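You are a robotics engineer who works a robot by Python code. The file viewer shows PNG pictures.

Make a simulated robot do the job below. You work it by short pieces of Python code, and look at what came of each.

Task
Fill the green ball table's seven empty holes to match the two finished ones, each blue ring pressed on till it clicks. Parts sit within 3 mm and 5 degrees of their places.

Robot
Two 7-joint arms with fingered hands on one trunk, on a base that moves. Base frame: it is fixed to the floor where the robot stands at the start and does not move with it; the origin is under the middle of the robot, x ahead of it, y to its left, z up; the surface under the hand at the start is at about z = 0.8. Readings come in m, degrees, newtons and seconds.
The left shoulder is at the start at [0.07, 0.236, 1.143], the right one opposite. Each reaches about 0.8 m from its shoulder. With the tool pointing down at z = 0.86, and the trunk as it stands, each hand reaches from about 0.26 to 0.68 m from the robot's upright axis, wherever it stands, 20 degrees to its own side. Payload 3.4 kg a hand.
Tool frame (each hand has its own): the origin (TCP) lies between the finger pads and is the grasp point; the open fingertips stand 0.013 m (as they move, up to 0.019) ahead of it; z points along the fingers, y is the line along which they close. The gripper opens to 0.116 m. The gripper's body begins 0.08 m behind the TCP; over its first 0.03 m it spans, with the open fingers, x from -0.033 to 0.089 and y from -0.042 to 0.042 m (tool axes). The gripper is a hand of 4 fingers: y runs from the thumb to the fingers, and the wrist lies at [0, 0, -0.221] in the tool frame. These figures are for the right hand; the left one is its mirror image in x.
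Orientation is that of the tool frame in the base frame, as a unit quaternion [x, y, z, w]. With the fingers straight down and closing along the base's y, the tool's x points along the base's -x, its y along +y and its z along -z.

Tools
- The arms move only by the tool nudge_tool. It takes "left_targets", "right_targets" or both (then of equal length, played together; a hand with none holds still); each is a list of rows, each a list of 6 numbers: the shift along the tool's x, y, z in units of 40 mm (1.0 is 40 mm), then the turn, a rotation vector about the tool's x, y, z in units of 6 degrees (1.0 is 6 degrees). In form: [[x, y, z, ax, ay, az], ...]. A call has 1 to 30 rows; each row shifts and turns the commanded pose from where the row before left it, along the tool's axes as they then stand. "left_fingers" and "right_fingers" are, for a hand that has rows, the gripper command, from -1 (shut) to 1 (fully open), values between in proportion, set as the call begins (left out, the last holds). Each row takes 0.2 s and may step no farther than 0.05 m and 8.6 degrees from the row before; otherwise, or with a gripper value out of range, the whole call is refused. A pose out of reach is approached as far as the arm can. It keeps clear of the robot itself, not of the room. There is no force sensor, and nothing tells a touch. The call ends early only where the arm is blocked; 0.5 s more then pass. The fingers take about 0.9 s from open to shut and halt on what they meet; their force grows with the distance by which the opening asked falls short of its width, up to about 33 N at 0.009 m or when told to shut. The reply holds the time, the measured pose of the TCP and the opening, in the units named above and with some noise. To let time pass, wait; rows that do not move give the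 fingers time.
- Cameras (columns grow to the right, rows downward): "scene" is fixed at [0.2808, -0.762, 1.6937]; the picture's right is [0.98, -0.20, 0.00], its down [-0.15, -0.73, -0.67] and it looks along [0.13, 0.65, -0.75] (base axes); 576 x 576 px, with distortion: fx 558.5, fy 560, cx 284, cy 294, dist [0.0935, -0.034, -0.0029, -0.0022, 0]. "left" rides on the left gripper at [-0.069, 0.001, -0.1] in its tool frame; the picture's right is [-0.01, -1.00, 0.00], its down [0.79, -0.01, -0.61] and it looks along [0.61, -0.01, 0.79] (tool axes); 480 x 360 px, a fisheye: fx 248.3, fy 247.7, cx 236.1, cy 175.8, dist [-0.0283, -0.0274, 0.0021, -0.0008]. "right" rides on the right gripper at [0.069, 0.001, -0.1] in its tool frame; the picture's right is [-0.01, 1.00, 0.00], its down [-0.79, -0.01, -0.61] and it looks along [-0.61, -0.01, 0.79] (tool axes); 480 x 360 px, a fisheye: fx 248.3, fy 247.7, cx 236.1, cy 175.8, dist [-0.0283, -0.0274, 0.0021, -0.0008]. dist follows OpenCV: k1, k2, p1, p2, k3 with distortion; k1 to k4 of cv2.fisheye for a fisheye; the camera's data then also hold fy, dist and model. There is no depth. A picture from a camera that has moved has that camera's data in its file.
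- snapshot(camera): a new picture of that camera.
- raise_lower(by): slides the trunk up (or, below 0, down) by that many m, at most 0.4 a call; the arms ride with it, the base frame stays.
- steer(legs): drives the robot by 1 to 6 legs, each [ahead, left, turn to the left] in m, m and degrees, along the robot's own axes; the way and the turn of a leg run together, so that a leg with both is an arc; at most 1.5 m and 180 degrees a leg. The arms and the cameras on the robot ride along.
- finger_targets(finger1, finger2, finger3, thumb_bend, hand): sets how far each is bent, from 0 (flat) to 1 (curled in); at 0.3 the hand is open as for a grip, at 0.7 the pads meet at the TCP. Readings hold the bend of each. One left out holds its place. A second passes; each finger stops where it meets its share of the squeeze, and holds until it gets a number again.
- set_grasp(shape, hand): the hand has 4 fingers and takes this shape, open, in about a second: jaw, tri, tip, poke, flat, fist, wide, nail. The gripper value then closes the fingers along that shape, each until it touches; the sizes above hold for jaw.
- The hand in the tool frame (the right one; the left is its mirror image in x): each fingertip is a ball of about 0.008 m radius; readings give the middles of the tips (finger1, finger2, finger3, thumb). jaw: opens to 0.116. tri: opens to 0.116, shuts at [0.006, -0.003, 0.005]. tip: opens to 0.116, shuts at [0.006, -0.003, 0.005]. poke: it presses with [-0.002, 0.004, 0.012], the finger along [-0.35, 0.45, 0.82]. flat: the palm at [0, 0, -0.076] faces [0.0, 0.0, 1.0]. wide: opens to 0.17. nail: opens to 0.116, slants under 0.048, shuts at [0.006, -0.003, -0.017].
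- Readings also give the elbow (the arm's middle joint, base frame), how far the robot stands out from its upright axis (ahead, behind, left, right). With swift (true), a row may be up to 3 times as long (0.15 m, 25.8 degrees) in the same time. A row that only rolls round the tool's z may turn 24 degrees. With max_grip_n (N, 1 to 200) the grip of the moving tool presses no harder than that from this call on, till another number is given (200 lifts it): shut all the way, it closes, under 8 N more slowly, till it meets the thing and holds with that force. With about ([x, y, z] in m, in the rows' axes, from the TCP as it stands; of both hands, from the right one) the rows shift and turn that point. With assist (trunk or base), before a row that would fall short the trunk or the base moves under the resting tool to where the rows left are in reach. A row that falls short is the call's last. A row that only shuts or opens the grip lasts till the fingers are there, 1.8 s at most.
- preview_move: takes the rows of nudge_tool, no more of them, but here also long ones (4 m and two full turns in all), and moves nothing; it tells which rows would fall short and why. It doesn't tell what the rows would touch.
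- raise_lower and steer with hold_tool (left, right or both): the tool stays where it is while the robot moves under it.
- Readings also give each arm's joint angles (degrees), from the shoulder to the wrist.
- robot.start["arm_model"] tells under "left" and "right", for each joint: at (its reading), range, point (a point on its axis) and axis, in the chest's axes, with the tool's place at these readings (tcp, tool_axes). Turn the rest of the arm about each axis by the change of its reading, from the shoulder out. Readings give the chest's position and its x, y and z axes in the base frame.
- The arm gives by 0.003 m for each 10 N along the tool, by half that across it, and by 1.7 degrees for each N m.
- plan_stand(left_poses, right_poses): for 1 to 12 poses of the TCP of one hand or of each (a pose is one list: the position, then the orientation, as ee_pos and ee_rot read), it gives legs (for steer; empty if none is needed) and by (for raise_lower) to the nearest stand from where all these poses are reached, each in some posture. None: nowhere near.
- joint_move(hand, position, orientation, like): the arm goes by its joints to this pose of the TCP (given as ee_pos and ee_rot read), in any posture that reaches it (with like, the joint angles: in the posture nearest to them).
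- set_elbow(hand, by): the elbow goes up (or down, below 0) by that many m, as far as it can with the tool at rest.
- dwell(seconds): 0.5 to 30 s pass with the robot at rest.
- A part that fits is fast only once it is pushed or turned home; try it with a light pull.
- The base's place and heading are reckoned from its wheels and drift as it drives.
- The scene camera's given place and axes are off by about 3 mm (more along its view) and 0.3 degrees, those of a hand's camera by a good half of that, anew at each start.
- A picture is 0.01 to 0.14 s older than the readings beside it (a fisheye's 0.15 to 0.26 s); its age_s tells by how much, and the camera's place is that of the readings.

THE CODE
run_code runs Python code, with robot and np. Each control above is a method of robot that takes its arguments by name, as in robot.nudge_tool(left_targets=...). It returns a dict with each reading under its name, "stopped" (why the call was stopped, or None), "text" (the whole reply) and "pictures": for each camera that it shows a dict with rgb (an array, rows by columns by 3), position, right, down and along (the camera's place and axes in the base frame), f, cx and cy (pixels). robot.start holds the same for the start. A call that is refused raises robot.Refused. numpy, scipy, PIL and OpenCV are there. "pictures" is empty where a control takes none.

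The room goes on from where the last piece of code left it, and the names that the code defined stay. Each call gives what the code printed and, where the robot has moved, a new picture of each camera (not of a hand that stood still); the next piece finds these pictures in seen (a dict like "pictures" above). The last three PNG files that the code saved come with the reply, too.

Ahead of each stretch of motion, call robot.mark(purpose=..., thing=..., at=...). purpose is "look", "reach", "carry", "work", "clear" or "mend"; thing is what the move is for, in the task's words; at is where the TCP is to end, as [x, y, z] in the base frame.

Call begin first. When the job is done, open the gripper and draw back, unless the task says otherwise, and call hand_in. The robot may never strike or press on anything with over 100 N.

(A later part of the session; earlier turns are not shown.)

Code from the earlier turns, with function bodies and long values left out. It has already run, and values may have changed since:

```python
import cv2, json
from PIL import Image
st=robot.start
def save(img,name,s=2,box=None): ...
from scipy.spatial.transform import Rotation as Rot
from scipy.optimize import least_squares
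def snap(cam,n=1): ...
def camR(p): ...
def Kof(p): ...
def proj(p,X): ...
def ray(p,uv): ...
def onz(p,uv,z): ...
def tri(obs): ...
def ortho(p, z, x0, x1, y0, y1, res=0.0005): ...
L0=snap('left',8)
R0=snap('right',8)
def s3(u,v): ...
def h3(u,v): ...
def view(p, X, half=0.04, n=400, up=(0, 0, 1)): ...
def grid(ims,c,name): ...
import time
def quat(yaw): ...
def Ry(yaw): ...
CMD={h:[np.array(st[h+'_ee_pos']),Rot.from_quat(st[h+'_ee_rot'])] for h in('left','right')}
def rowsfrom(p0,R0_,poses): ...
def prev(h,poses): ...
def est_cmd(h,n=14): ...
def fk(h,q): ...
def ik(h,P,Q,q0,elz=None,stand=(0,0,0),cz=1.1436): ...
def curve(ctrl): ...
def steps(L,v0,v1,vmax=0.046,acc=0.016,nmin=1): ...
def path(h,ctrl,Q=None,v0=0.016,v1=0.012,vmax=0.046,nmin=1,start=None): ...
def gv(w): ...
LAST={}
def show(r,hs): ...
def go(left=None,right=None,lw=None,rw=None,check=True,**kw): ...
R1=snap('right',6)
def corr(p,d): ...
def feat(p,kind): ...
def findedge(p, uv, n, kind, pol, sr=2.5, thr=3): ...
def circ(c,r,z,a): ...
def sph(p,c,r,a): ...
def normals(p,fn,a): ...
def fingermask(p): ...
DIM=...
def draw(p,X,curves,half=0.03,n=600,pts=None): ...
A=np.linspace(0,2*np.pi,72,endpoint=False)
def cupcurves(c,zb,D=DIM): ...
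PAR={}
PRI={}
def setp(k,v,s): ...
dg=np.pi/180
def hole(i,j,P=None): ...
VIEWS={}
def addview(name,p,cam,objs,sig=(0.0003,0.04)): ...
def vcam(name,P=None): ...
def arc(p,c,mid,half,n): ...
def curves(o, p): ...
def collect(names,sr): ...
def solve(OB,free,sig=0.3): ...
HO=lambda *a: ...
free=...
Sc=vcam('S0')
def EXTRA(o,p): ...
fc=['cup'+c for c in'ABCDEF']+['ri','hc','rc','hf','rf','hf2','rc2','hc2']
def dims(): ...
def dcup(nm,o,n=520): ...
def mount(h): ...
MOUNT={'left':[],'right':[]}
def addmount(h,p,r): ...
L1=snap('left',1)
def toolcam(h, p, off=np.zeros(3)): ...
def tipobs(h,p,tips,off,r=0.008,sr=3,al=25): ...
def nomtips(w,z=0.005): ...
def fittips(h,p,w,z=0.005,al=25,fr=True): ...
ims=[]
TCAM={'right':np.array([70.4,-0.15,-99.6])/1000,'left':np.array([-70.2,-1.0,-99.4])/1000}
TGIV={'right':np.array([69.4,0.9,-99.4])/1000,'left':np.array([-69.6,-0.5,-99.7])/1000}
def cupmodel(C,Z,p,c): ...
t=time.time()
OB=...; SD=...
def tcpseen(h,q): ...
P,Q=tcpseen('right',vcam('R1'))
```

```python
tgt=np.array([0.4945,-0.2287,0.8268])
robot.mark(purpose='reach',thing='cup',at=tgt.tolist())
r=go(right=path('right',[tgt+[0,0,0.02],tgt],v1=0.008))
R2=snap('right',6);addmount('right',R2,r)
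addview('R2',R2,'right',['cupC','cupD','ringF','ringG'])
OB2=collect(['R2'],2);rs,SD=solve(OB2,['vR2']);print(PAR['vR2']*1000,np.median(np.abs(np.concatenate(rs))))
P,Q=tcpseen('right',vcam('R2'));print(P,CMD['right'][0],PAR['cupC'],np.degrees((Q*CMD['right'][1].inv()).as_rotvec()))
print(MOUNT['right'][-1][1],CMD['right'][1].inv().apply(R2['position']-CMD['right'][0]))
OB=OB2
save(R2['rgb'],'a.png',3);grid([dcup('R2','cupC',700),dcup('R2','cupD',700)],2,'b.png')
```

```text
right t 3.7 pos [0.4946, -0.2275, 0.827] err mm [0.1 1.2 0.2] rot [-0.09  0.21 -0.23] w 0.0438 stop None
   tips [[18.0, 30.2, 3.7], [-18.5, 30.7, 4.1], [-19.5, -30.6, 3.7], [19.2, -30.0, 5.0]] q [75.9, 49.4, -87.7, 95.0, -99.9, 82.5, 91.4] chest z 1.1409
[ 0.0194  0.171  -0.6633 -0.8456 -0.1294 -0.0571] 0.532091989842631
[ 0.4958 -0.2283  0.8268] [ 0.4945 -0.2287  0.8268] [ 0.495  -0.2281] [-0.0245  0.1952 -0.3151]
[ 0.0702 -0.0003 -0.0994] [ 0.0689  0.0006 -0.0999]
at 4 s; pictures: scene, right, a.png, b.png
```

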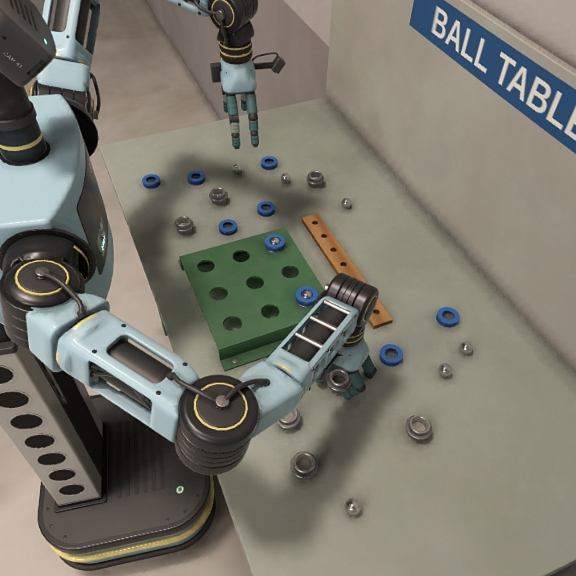

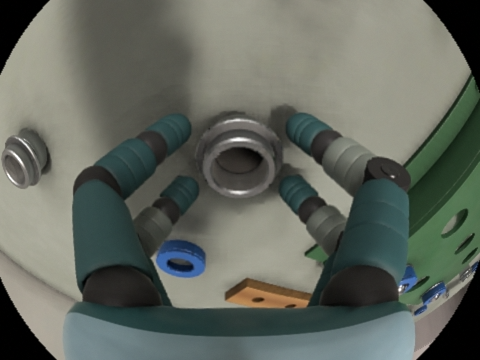

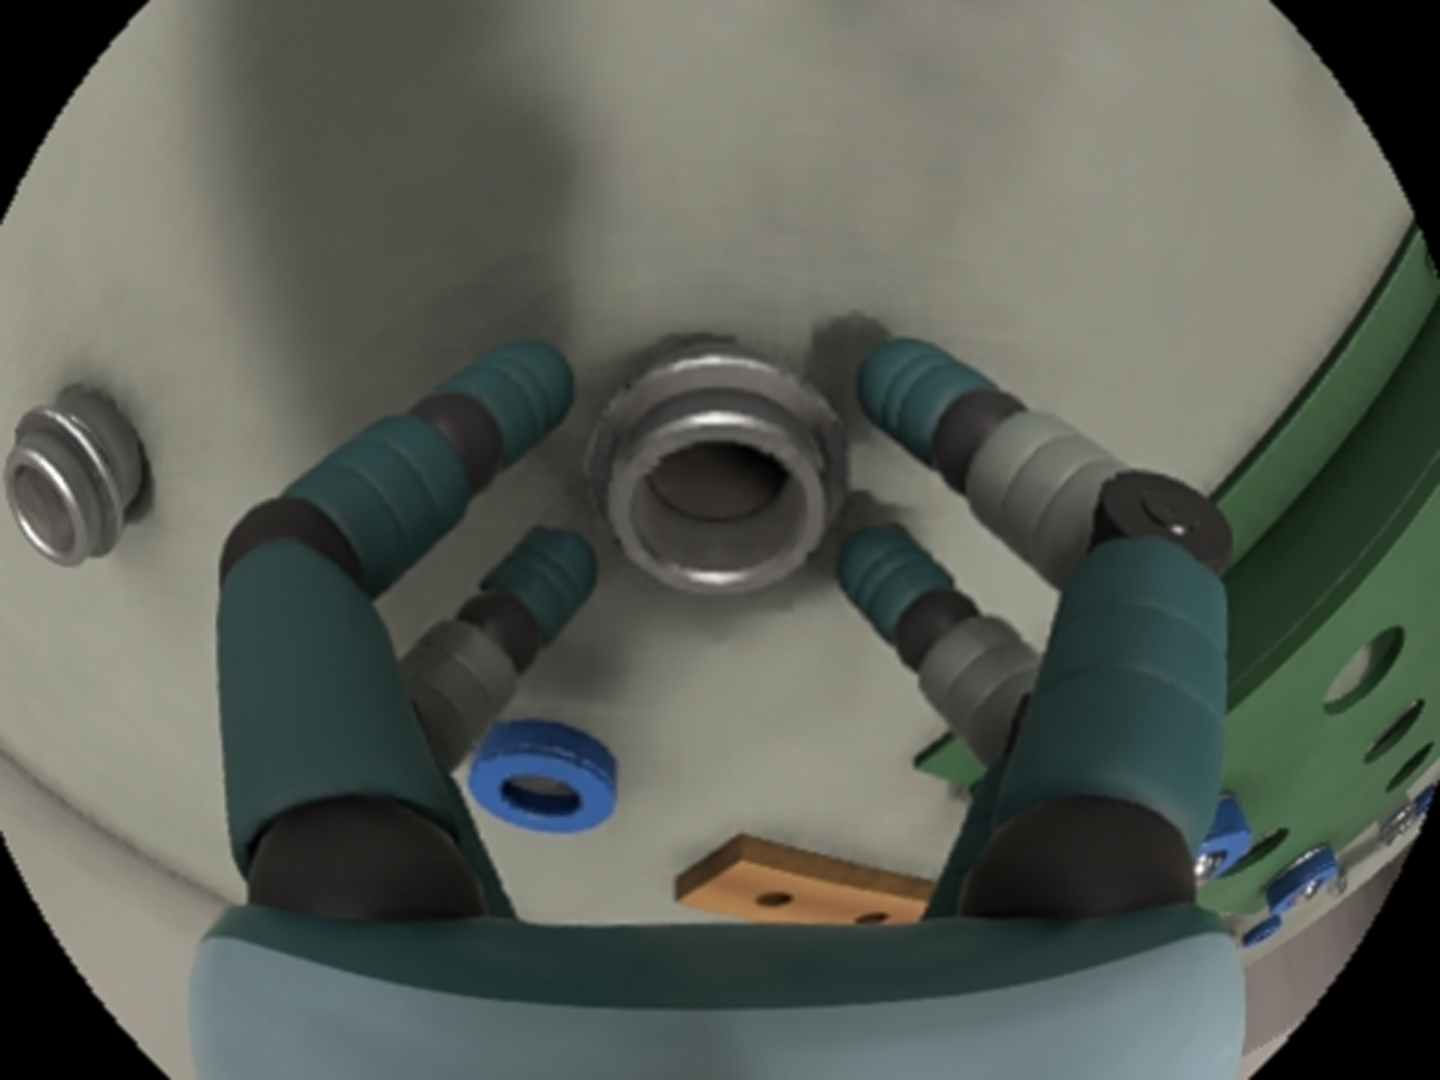

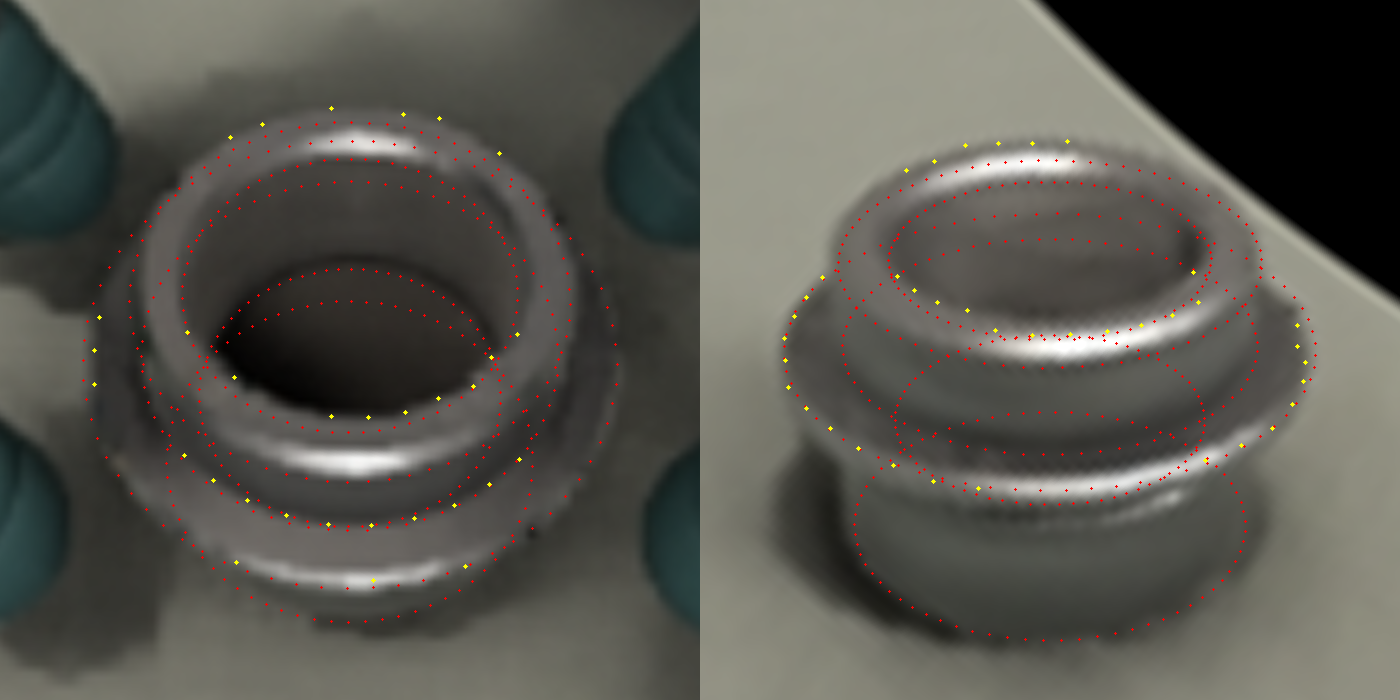

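```python
def hold(h,n=1): return [(CMD[h][0].copy(),CMD[h][1])]*n
r=go(right=hold('right'),rw=0,max_grip_n=15)
R3=snap('right',6);addmount('right',R3,r)
print(r['right_bend'],R3['position']-R2['position'])
for sr in(2,1.3):
    OB=collect(VIEWS,sr);rs,SD=solve(OB,free+fc+['vR2'])
for k in free+fc+['vR2']:print(k,(PAR[k]*1000).round(1),(SD[k]*1000).round(2))
q=corr(R3,PAR['right']+PAR['vR2'])
save(R3['rgb'],'a.png',5,(120,60,360,260));grid([dcup('R2','cupC',700),draw(q,(*PAR['cupC'],0.82),cupcurves(PAR['cupC'],PAR['zb'][0],dims()),n=700)],2,'b.png')
```

```text
right t 5.2 pos [0.4943, -0.2267, 0.8291] err mm [-0.2  2.   2.3] rot [-0.   -0.   -0.23] w 0.0236 stop None
   tips [[18.5, 15.4, 2.3], [-19.2, 17.9, 3.6], [-19.4, -17.2, 3.2], [18.9, -12.9, 1.8]] q [76.0, 49.5, -87.5, 95.1, -99.8, 82.6, 91.4] chest z 1.1413
[0.66, 0.64, 0.64, 0.64] [-0.0005  0.0009  0.0023]
scene [ 0.2 -3.7 -8.3 -5.2  0.3 -6.8] [1.57 1.45 1.69 1.17 1.44 1.32]
left [-0.3 -0.   1.  -1.9  0.   1.3] [0.81 0.8  0.89 1.94 1.58 1.48]
right [-1.2 -0.3  0.5 -3.6 -2.8  0.5] [0.46 0.5  0.67 1.14 1.33 1.36]
zb [801.6] [0.81]
zp [839.7] [0.74]
rh [18.3] [0.06]
Rr [21.8] [0.09]
hr [11.9] [0.25]
ra [11.9] [0.1]
hd [17.3] [0.25]
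plate [380.6  26.8 200.7] [0.67 0.6  1.73]
pitch [80.1 84.9] [0.16 0.16]
ringA [350.4 244.5] [0.93 0.86]
ringB [451.5 294. ] [0.94 0.89]
ringC [493.2 477.1] [1.18 1.27]
ringD [295.4 448.5] [1.23 1.27]
ringE [181.8 454.5] [1.34 1.44]
ringF [ 613.3 -184.6] [0.52 0.51]
ringG [ 758.1 -116. ] [0.69 0.64]
vL0 [-0.1  0.1  0.  -0.1  0.   0.1] [0.3  0.3  0.3  0.69 0.68 0.68]
vR0 [-0.1  0.   0.2 -0.1 -0.4  0.2] [0.28 0.28 0.26 0.65 0.64 0.61]
vR1 [-0.   0.   0.4  0.4  0.3 -0.1] [0.23 0.22 0.22 0.61 0.61 0.57]
cupA [248.1 259.2] [1.12 0.96]
cupB [341.8 352.2] [1.06 1.05]
cupC [ 495.2 -228.1] [0.49 0.46]
cupD [ 606.7 -346.7] [0.58 0.56]
cupE [ 387.5 -283.1] [0.62 0.66]
cupF [ 396.5 -374.9] [0.67 0.7 ]
ri [13.7] [0.15]
hc [27.6] [0.44]
rc [17.7] [0.16]
hf [19.2] [0.48]
rf [22.7] [0.08]
hf2 [19.] [0.37]
rc2 [18.] [0.4]
hc2 [28.7] [0.53]
vR2 [ 0.1  0.1 -0.6 -0.5 -0.  -0.1] [0.23 0.23 0.24 0.65 0.66 0.63]
at 5 s; pictures: scene, right, a.png, b.png
```

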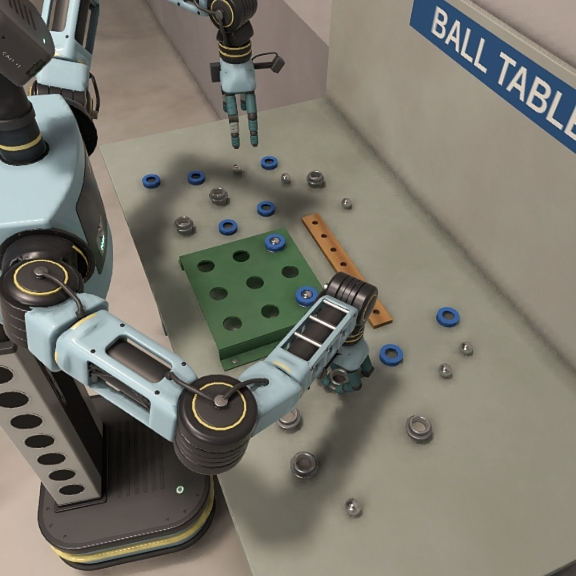

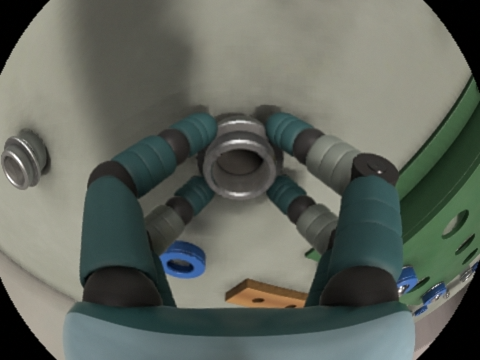

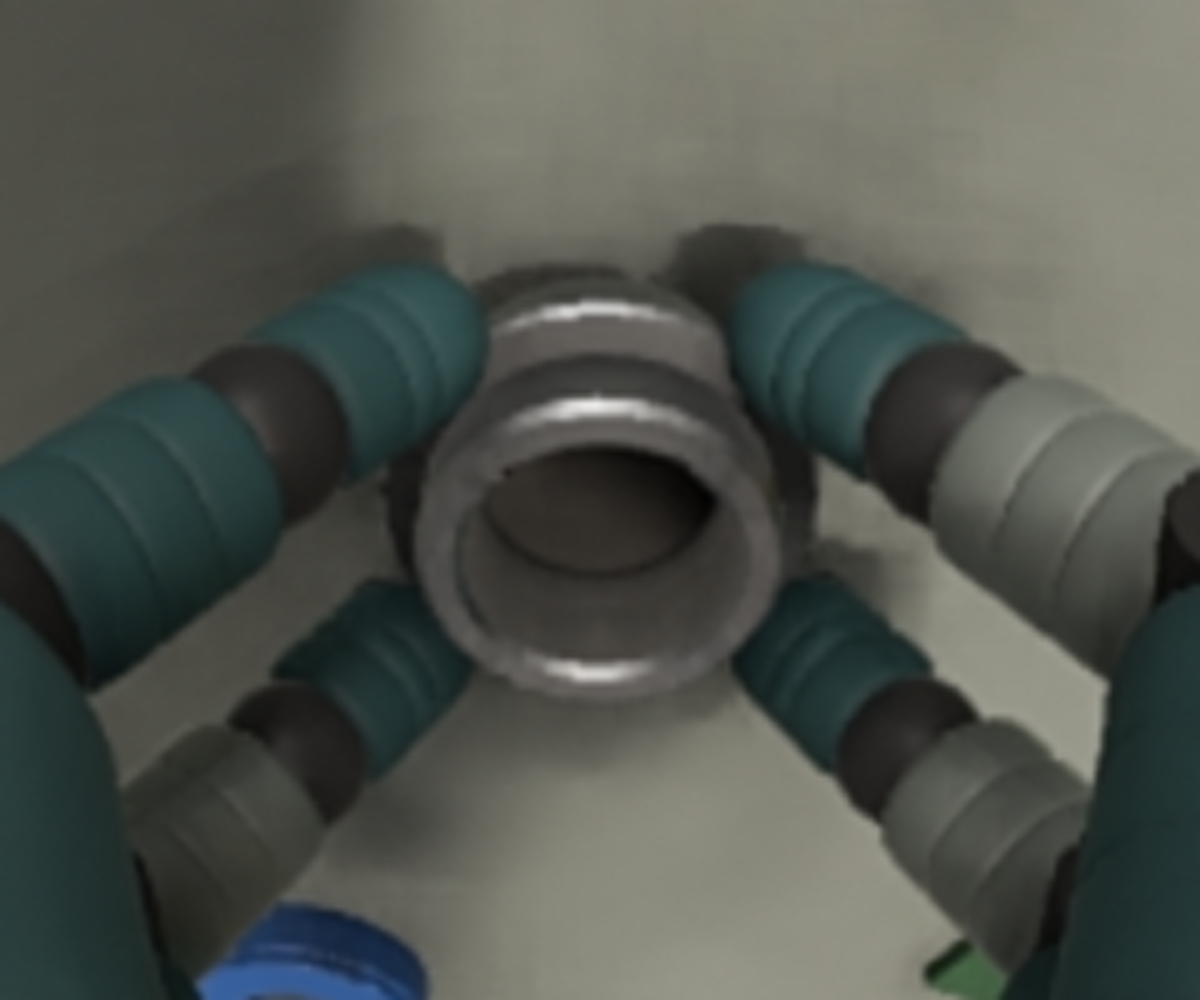

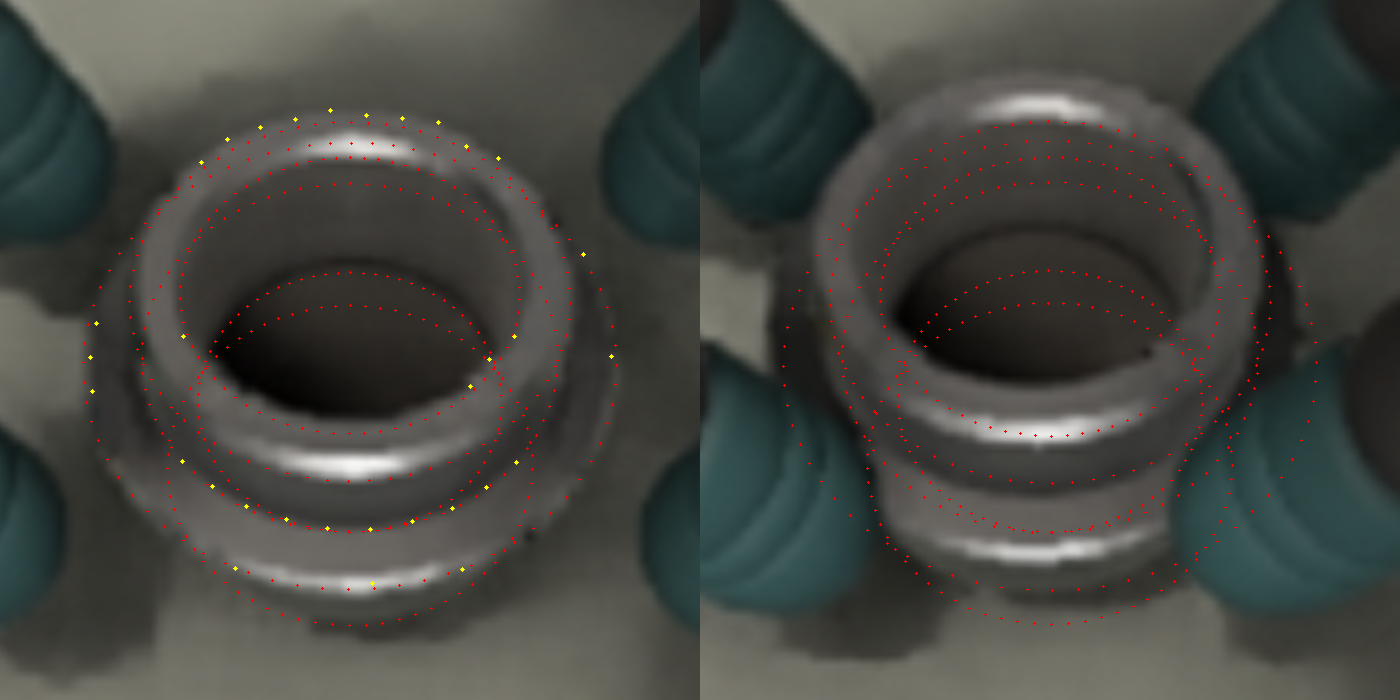

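```python
R3b=snap('right',6)
print(R3b['position']-R3['position'],R3b['age_s'],np.abs(R3b['rgbf']-R3['rgbf']).mean())
a=np.stack([R2['rgb'][...,1],R3b['rgb'][...,1],R3b['rgb'][...,1]],2);save(a,'a.png',3)
for nm,p in(('R2',R2),('R3',R3),('R3b',R3b)):
    addview('tmp',p,'right',['cupD','ringF']+HO(12,11,10),sig=(0.003,0.5))
    for sr in(4,2,1.3):
        OB=collect(['tmp'],sr);rs,SD=solve(OB,['vtmp'])
    P,Q=tcpseen('right',vcam('tmp'));print(nm,(PAR['vtmp']*1000).round(1),(SD['vtmp']*1000).round(1),np.median(np.abs(np.concatenate(rs))).round(2),P,np.degrees((Q*CMD['right'][1].inv()).as_rotvec()))
del VIEWS['tmp']
```

```text
[0. 0. 0.] 0.22 0.4947923
R2 [ 0.1 -0.1 -1.  -1.5  1.4  0.1] [0.4 0.3 0.2 1.5 1.5 0.6] 0.19 [ 0.4951 -0.2285  0.8271] [ 0.0266  0.2031 -0.2639]
R3 [-0.6 -2.6  1.3  1.2 -1.4  0.8] [0.5 0.3 0.2 1.6 1.4 0.6] 0.17 [ 0.495  -0.2287  0.8261] [ 0.0172  0.0773 -0.3331]
R3b [-0.7 -2.6  1.2  1.7 -1.4  0.8] [0.5 0.3 0.2 1.6 1.5 0.6] 0.21 [ 0.495  -0.2287  0.8262] [-0.0015  0.0983 -0.3334]
at 5 s; pictures: a.png
```

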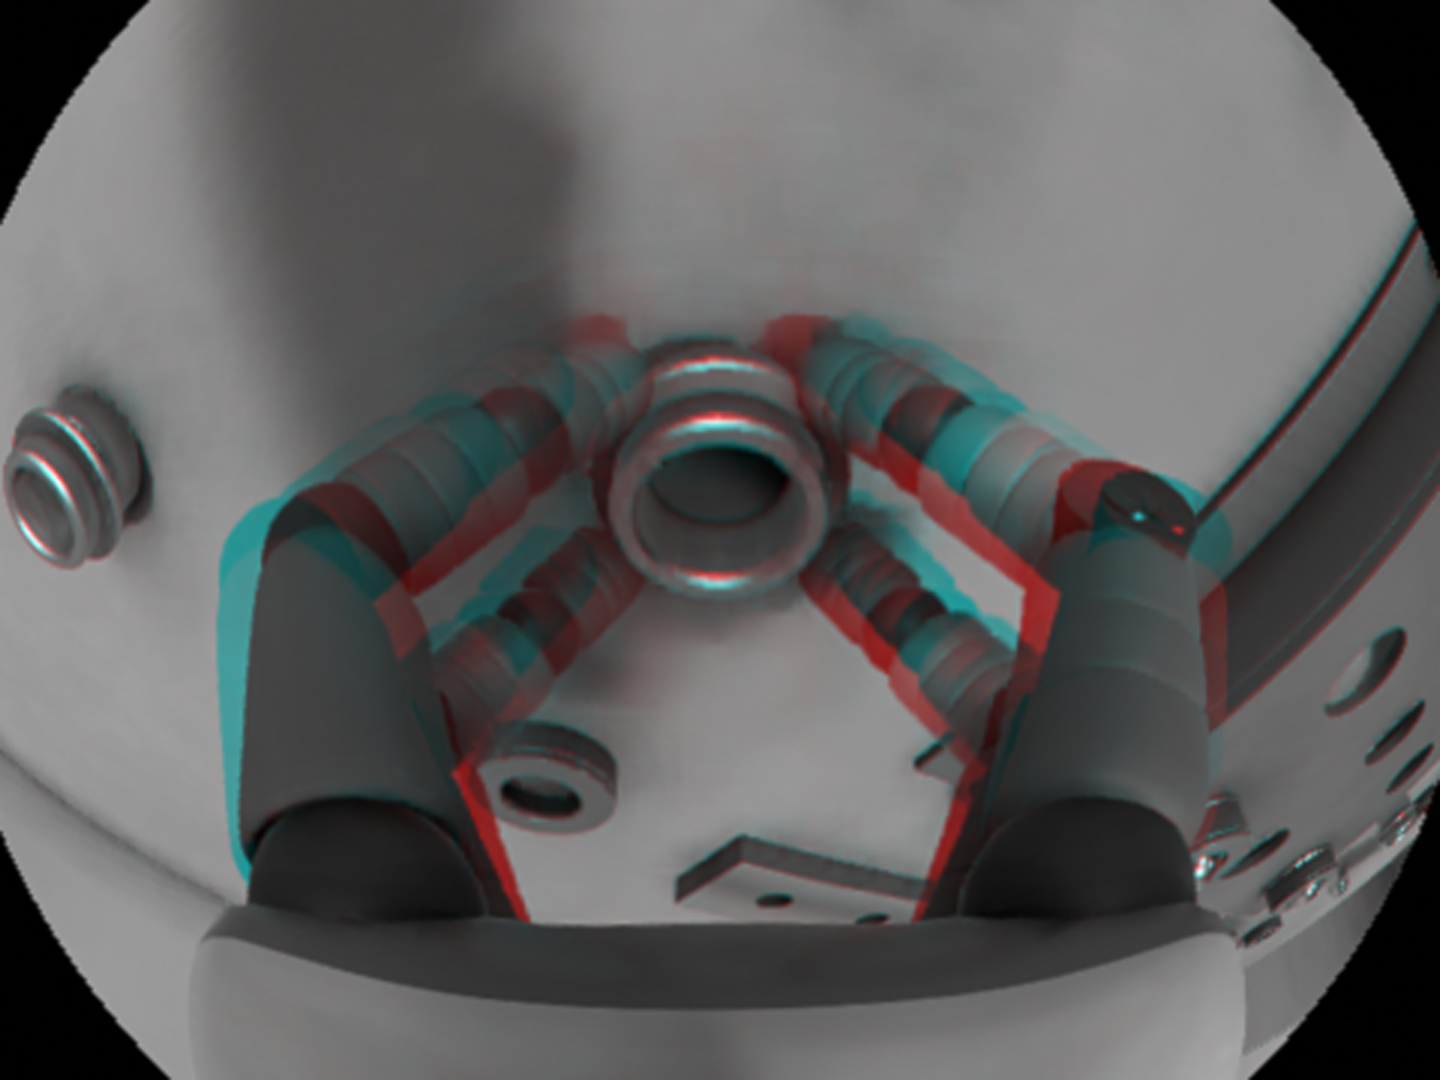

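```python
r=robot.dwell(seconds=0.5);show(r,['right'])
R4=snap('right',6);print(R4['position']-R2['position'])
a=np.stack([R3['rgb'][...,1],R4['rgb'][...,1],R4['rgb'][...,1]],2);save(a,'a.png',3)
addview('tmp',R4,'right',['cupD','ringF']+HO(12,11,10),sig=(0.003,0.5))
for sr in(4,2,1.3):
    OB=collect(['tmp'],sr);rs,SD=solve(OB,['vtmp'])
P,Q=tcpseen('right',vcam('tmp'));print((PAR['vtmp']*1000).round(1),(SD['vtmp']*1000).round(1),np.median(np.abs(np.concatenate(rs))).round(2),P,np.degrees((Q*CMD['right'][1].inv()).as_rotvec()))
q=vcam('tmp');del VIEWS['tmp']
im=cv2.resize(R4['rgb'],None,fx=5,fy=5,interpolation=cv2.INTER_CUBIC);qt=toolcam('right',R4,TCAM['right']-mount('right')[1])
for c in r['right_fingertips']:
    for u in proj(qt,sph(qt,np.array(c),0.0078,A)): cv2.circle(im,tuple(np.round((u+.5)*5-.5).astype(int).tolist()),1,(255,0,0),-1)
Image.fromarray(im[300:1300,600:1800]).save('b.png')
```

```text
right t 5.7 pos [0.4943, -0.2269, 0.8292] err mm [-0.2  1.8  2.4] rot [ 0.11  0.04 -0.23] w 0.0221 stop None
   tips [[18.7, 15.8, 3.0], [-19.2, 17.9, 3.6], [-19.4, -17.2, 3.2], [18.7, -12.7, 2.7]] q [76.0, 49.5, -87.5, 95.1, -99.7, 82.6, 91.3] chest z 1.1412
[-0.0005  0.0006  0.0023]
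[-0.4 -1.2 -0.4 -1.  -1.8  0.1] [0.5 0.3 0.2 1.6 1.4 0.6] 0.19 [ 0.495  -0.2284  0.8286] [ 0.1693 -0.0313 -0.2884]
at 6 s; pictures: scene, a.png, b.png
```

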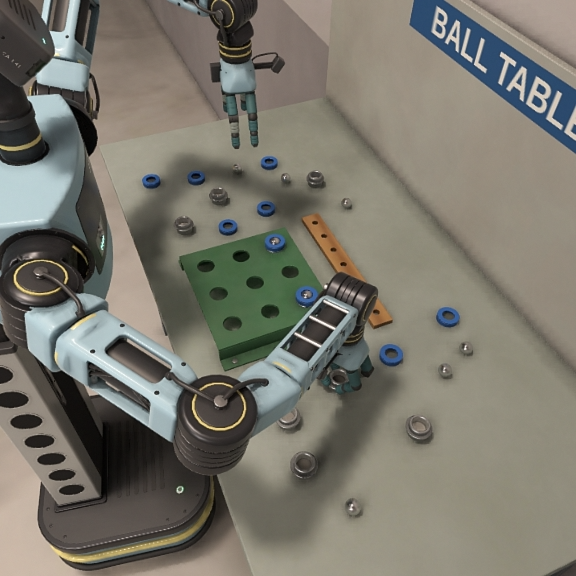

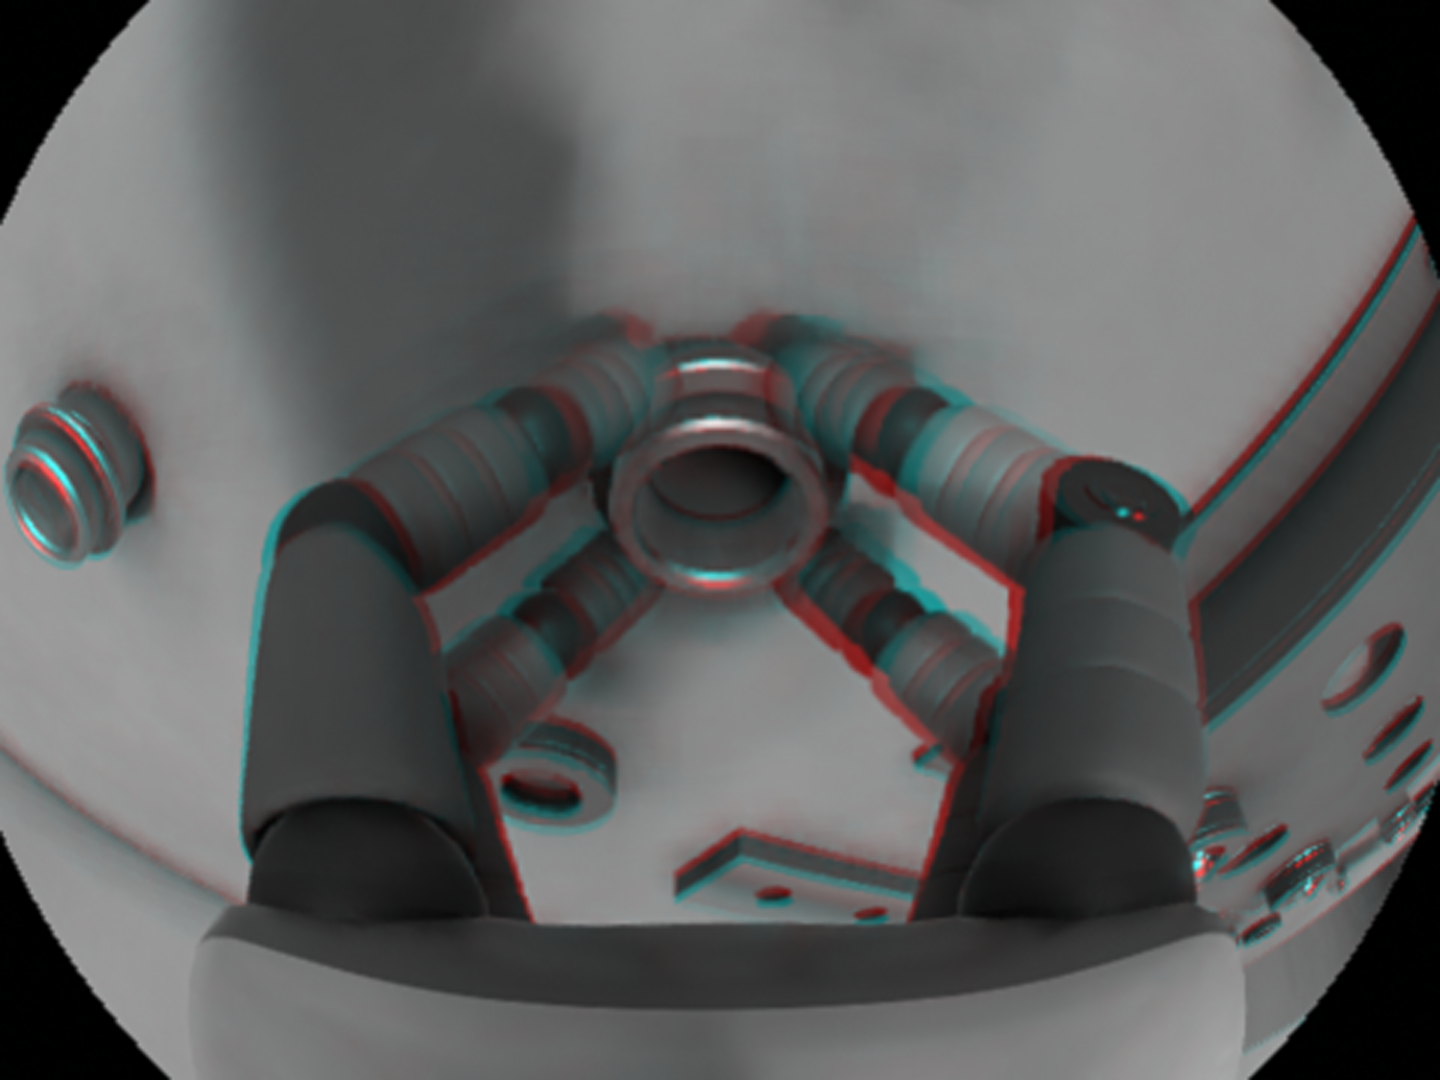

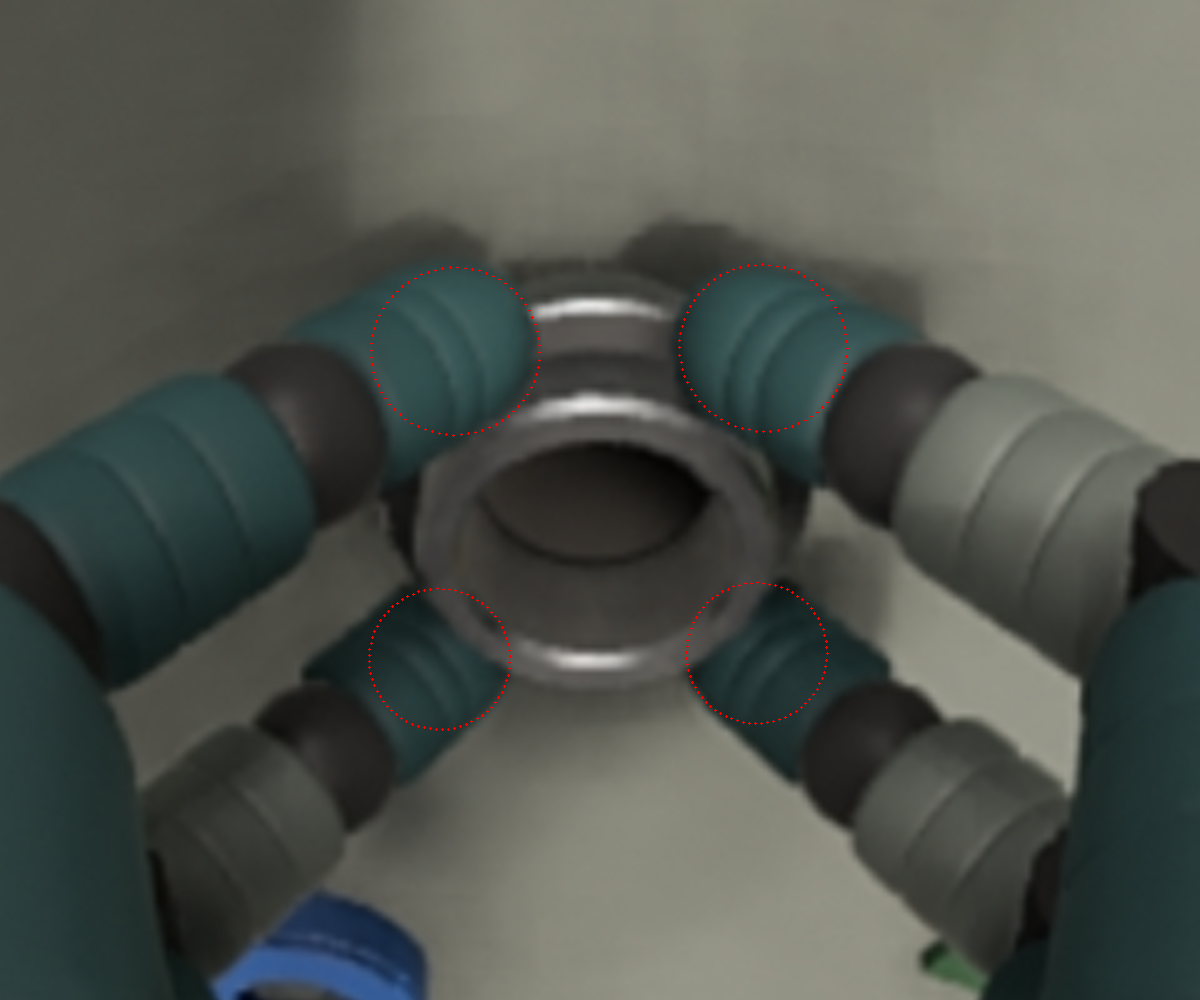

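```python
hxy=hole(1,2);print(hxy)
tgt=np.r_[hxy+[-0.0007,-0.0004],0.873];p0=CMD['right'][0]
robot.mark(purpose='carry',thing='cup',at=[*map(float,hxy),0.850])
pp=path('right',[np.r_[p0[:2],0.895],np.r_[tgt[:2],0.905],tgt],v0=0.010,v1=0.005)
r=go(right=pp+[pp[-1]]);print(len(pp))
R5=snap('right',6);addmount('right',R5,r)
save(R5['rgb'],'a.png',3)
```

```text
[ 0.3976 -0.0564]
right t 8.0 pos [0.3977, -0.0571, 0.8737] err mm [ 0.8 -0.3  0.7] rot [-0.24  0.27 -0.23] w 0.0209 stop None
   tips [[18.7, 15.8, 3.0], [-19.4, 16.9, 2.3], [-19.4, -17.2, 3.2], [19.9, -11.1, 2.3]] q [78.5, 30.5, -87.4, 110.9, -100.4, 90.7, 125.4] chest z 1.1463
9
at 8 s; pictures: scene, right, a.png
```

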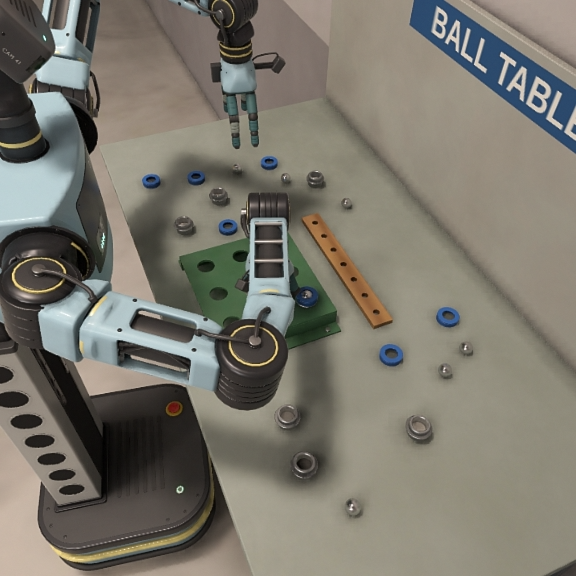

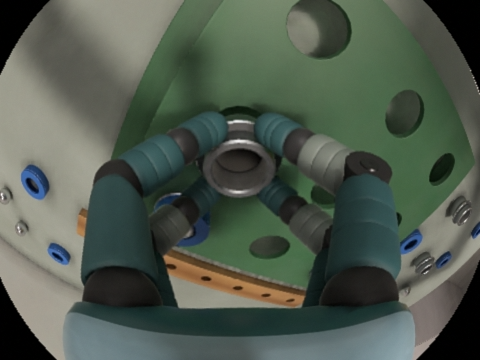

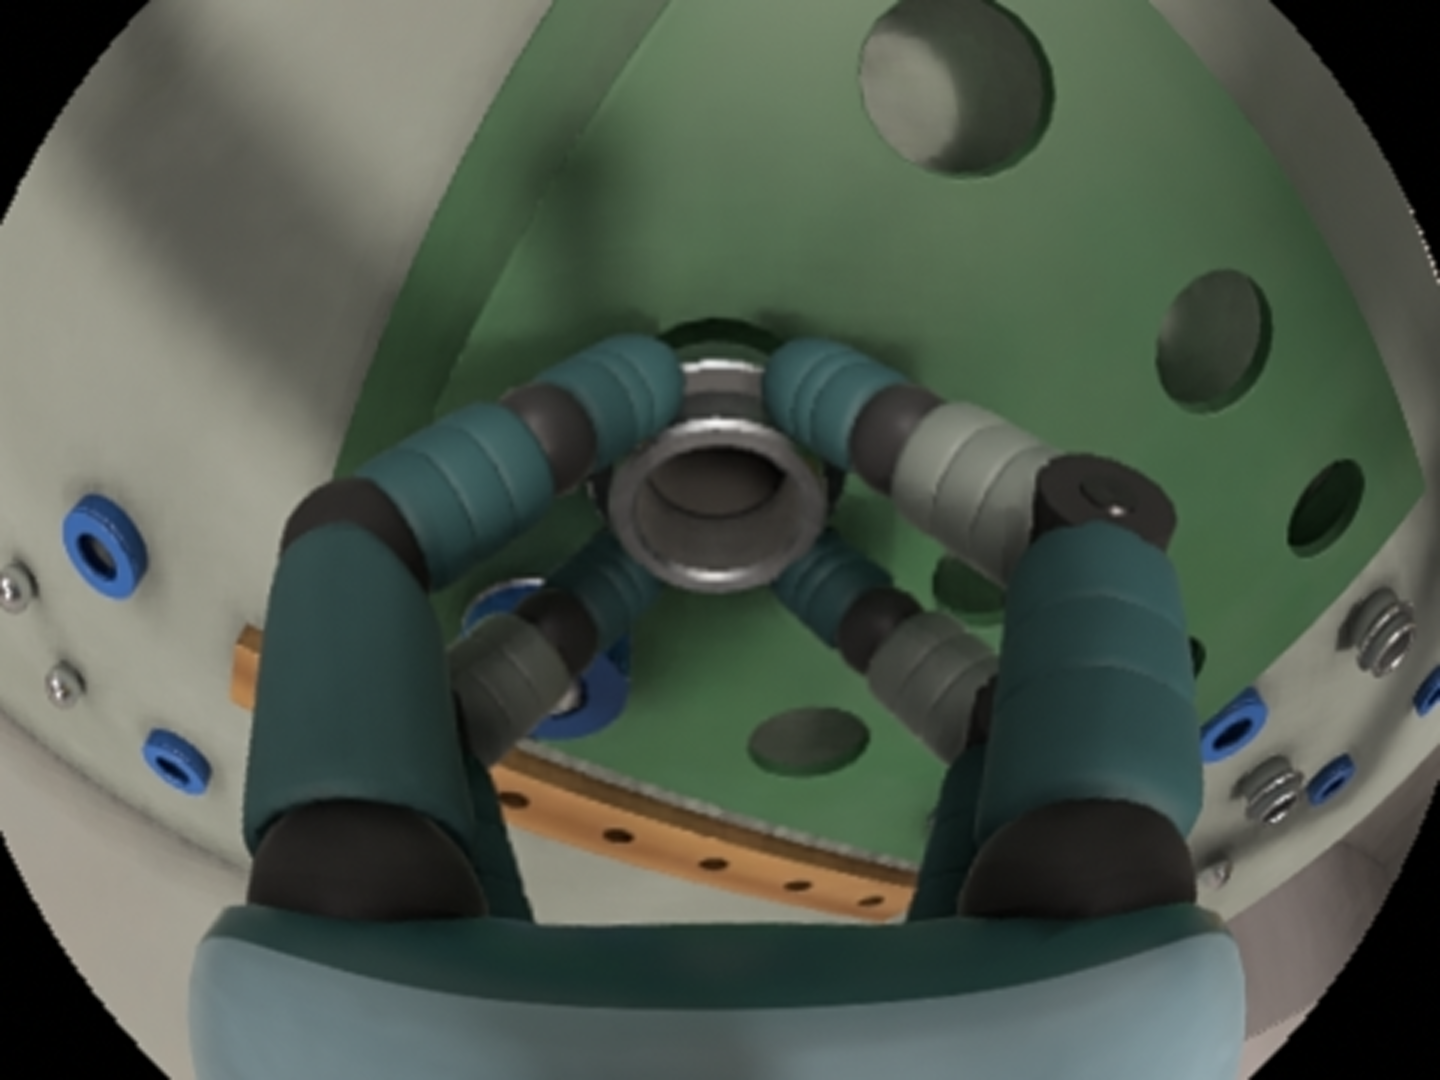

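```python
def loosen(nm,s=(0.0012,0.2)): PRI['v'+nm][1][:]=[s[0]]*3+[s[1]*dg]*3
for nm in('R0','R1','R2','L0'): loosen(nm,(0.0006,0.08))
VIEWS['R2']['objs']=['cupC','cupD','ringF']+HO(12,11,10)
addview('R5',R5,'right',HO(2,1,0,21)+['ringF','ringG','ringA','ringD'],sig=(0.0006,0.08))
for sr in(2.5,1.3):
    OB=collect(VIEWS,sr);rs,SD=solve(OB,free+fc+['vR2','vR5'])
for k in ['right','zb','zp','rh','plate','pitch','Rr','hr','vR0','vR1','vR2','vR5']+fc[2:]:print(k,(PAR[k]*1000).round(1),(SD[k]*1000).round(2))
for ob,e in zip(OB,rs):
    if ob[0]=='R5':print(ob[1],len(e),np.median(e).round(2),np.median(np.abs(e)).round(2))
q=vcam('R5');P,Q=tcpseen('right',q);print(P,hole(1,2))
im=draw(q,np.r_[P[:2],0.86],cupcurves(P[:2],P[2]-0.027,dims())+[circ(hole(1,2),PAR['rh'][0],PAR['zp'][0],A)],half=0.035,n=900)
Image.fromarray(im).save('a.png')
```

```text
right [-1.3 -0.6 -0.2 -2.9 -2.8  0.2] [0.5  0.52 0.73 1.12 1.25 1.39]
zb [800.9] [0.84]
zp [839.3] [0.77]
rh [18.5] [0.05]
plate [379.7  26.7 201.4] [0.68 0.63 1.67]
pitch [80.3 85. ] [0.16 0.17]
Rr [21.8] [0.09]
hr [12.] [0.2]
vR0 [-0.1 -0.1  0.7 -0.3 -0.2  0.2] [0.48 0.48 0.42 1.14 1.08 1.  ]
vR1 [ 0.2 -0.3  0.8  0.7  0.9 -0.4] [0.37 0.36 0.34 0.97 0.89 0.79]
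vR2 [ 0.7 -0.3 -0.7 -0.4  1.2  0.1] [0.38 0.38 0.35 1.15 0.97 0.85]
vR5 [-1.1  0.8 -0.6 -0.6 -2.5  0.2] [0.41 0.38 0.36 1.02 0.91 0.82]
cupC [ 494.6 -228.4] [0.61 0.59]
cupD [ 606.4 -347.2] [0.77 0.75]
cupE [ 386.7 -283.6] [0.7  0.74]
cupF [ 395.8 -375.5] [0.76 0.82]
ri [13.7] [0.14]
hc [28.] [0.43]
rc [17.7] [0.17]
hf [19.2] [0.47]
rf [22.7] [0.08]
hf2 [19.2] [0.34]
rc2 [18.1] [0.41]
hc2 [29.1] [0.54]
('hole', 0, 2) 22 -0.23 0.25
('hole', 0, 1) 26 -0.25 0.26
('hole', 0, 0) 28 -0.01 0.08
('hole', 2, 1) 28 -0.05 0.11
ringF 16 0.1 0.1
ringF 10 -0.12 0.23
ringF 14 -0.2 0.26
ringG 16 -0.01 0.22
ringG 10 0.2 0.2
ringG 14 0.06 0.13
ringA 15 0.11 0.14
ringA 10 0.03 0.1
ringA 4 0.24 0.24
ringD 16 0.14 0.18
ringD 4 0.51 0.51
ringD 14 0.07 0.16
[ 0.3971 -0.0566  0.8723] [ 0.3967 -0.0565]
at 8 s; pictures: a.png
```

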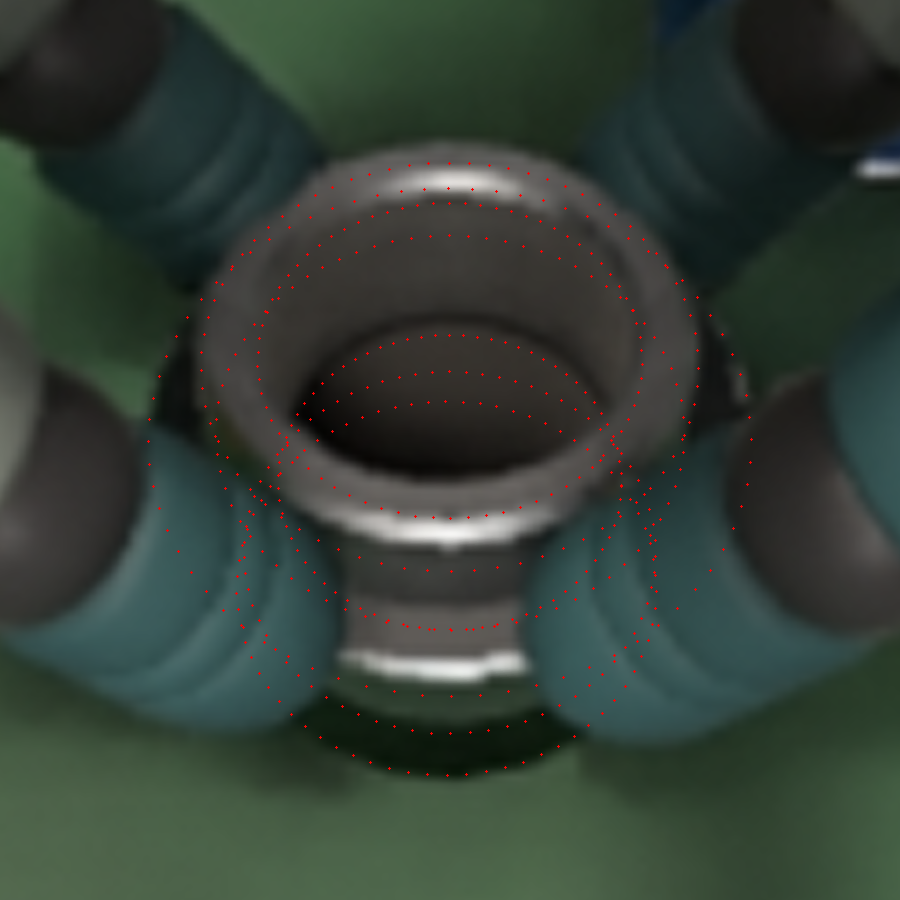

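```python
CC={'top':[0.0180,0.0291,180,95,22,'rgb',1],'in':[0.0137,0.0295,0,75,16,'lum',1],'base':[0.0177,0.0192,0,20,7,'lum',1],'fl':[0.0227,0.0188,0,18,7,'lum',-1],'bot':[0.0175,0.0,0,20,7,'rgb',1],'floor':[0.0135,0.0135,180,45,10,'lum',1]}
def posed(x,pts,zref):
    # x: xyz of the bottom's middle (m) and tilt (rad) about the grip plane
    return Rot.from_rotvec([x[3],x[4],0]).apply(pts-[0,0,zref])+[x[0],x[1],x[2]+zref]
def cobs(q,x,C,sr,zref=0.024):
    O={}
    for k,(r_,z,mid,half,n,kind,pol) in C.items():
        a=arc(q,x[:2],mid,half,n);uv,nn=normals(q,lambda a:posed(x,circ((0,0),r_,z,a),zref),a);m,ok=findedge(q,uv,nn,kind,pol,sr,thr=1.5);O[k]=(a[ok],m[ok],nn[ok])
    return O
q2=vcam('R2');x=np.r_[PAR['cupC'],PAR['zb'],0,0]
for it,sr in enumerate((2.5,1.5)):
    O=cobs(q2,x,CC,sr)
    for k in CC:
        a,m,n=O[k];r0,z0=CC[k][:2]
        o=least_squares(lambda v:np.r_[((proj(q2,posed(x,circ((0,0),r0+v[0]/1e3,z0+v[1]/1e3,a),0.024))-m)*n).sum(1),v[0]*0.7,v[1]*0.05],[0,0],loss='cauchy',f_scale=0.3)
        CC[k][0]+=o.x[0]/1e3;CC[k][1]+=o.x[1]/1e3
        if it:print(k,np.round(np.array(CC[k][:2])*1000,2),len(a),np.median(np.abs(o.fun)).round(2))
def fitobj(q,x0,C,zs=0.0006,ts=2.5,srs=(4,2.5,1.5),zref=0.024):
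    x=np.array(x0,float);x0=x.copy();sc=np.array([1e-3,1e-3,1e-3,dg,dg])
    for sr in srs:
        O=cobs(q,x,C,sr,zref)
        def f(v):
            y=x0+v*sc;e=np.concatenate([((proj(q,posed(y,circ((0,0),C[k][0],C[k][1],a),zref))-m)*n).sum(1) for k,(a,m,n) in O.items() if len(a)])/0.35
            return np.r_[np.sign(e)*np.sqrt(np.log1p(e*e)+1e-12)*0.7,v[2]*1e-3/zs,v[3]/ts,v[4]/ts]
        o=least_squares(f,(x-x0)/sc);x=x0+o.x*sc
    im=draw(q,x[:3]+[0,0,zref*0.7],[posed(x,circ((0,0),C[k][0],C[k][1],A),zref) for k in C],half=0.032,n=640,pts=np.vstack([v[1] for v in O.values()]))
    return x,posed(x,np.zeros((1,3)),zref)[0],im,np.median(np.abs(o.fun))
addview('tmp',R4,'right',['cupD','ringF']+HO(12,11,10),sig=(0.001,0.1))
for sr in(3,1.3):
    OB=collect(['tmp'],sr);rs,SD=solve(OB,['vtmp'])
q4=vcam('tmp');del VIEWS['tmp']
x4,b4,im4,e=fitobj(q4,np.r_[PAR['cupC'],PAR['zb'],0,0],CC);P4,_=tcpseen('right',q4);print('R4',x4[:3],np.degrees(x4[3:]),b4,P4,e)
x5,b5,im5,e=fitobj(q,np.r_[P[:2]+0.001,P[2]+PAR['zb'][0]-P4[2],0,0],CC);print('R5',x5[:3],np.degrees(x5[3:]),b5,P,e,'hole-bottom',(hole(1,2)-b5[:2])*1000)
grid([im4,im5],2,'a.png')
```

```text
top [17.21 29.93] 22 0.19
in [13.97 30.19] 16 0.2
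base [17.72 19.6 ] 7 0.11
fl [22.72 18.87] 7 0.1
bot [17.51  1.05] 7 0.11
floor [13.6 14.2] 10 0.1
R4 [ 0.4952 -0.2276  0.8011] [-1.1897  0.9423] [ 0.4948 -0.2281  0.8012] [ 0.4944 -0.2287  0.8285] 0.36567470539089997
R5 [ 0.398  -0.0554  0.8447] [-2.0245  1.4901] [ 0.3974 -0.0563  0.8448] [ 0.3971 -0.0566  0.8723] 0.36551728966976293 hole-bottom [-0.6923 -0.2567]
at 8 s; pictures: a.png
```

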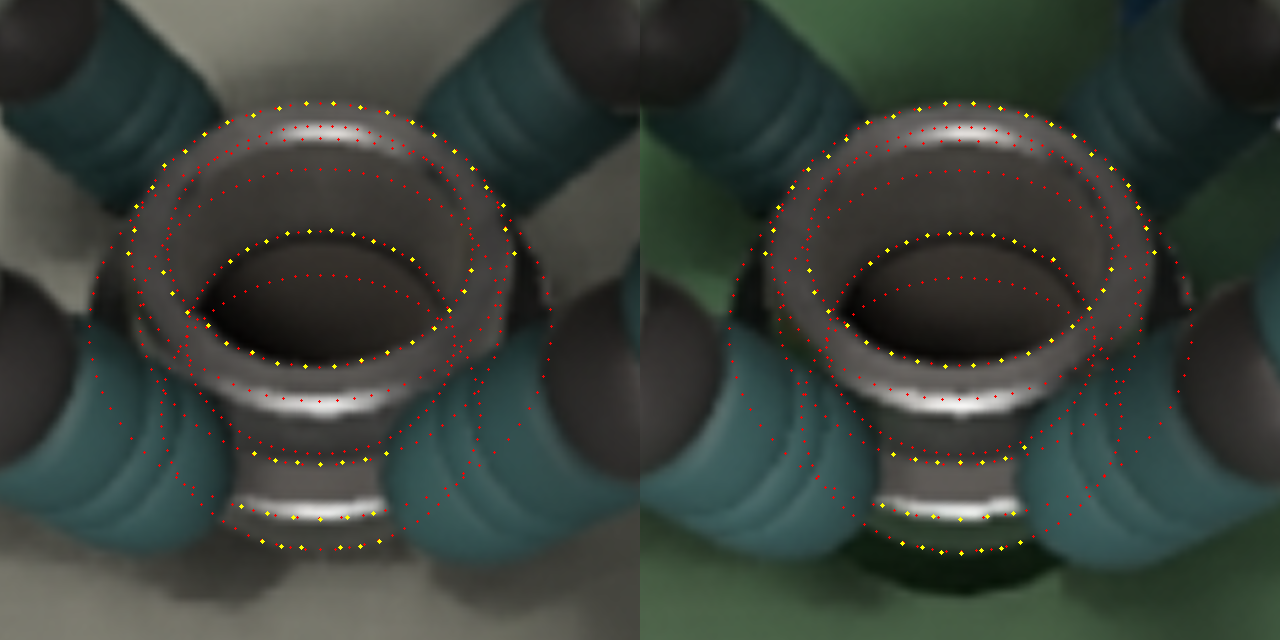

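```python
p0=CMD['right'][0].copy();d=np.array([-0.0009,-0.0004,0])
def line(h,pts): return [(np.array(p,float),CMD[h][1]) for p in pts]
r=go(right=line('right',[p0+d+[0,0,-0.003],p0+d+[0,0,-0.007],p0+d+[0,0,-0.012]]))
R6=snap('right',4)
save(R6['rgb'],'a.png',5,(120,60,360,260))
```

```text
right t 9.0 pos [0.3963, -0.0571, 0.8614] err mm [0.3 0.1 0.4] rot [-0.13  0.32 -0.23] w 0.0207 stop None
   tips [[18.8, 14.1, 3.2], [-19.4, 16.9, 2.3], [-19.4, -17.2, 3.2], [19.9, -11.1, 2.3]] q [77.4, 30.6, -88.3, 110.8, -101.7, 89.5, 125.4] chest z 1.1463
at 9 s; pictures: scene, right, a.png
```

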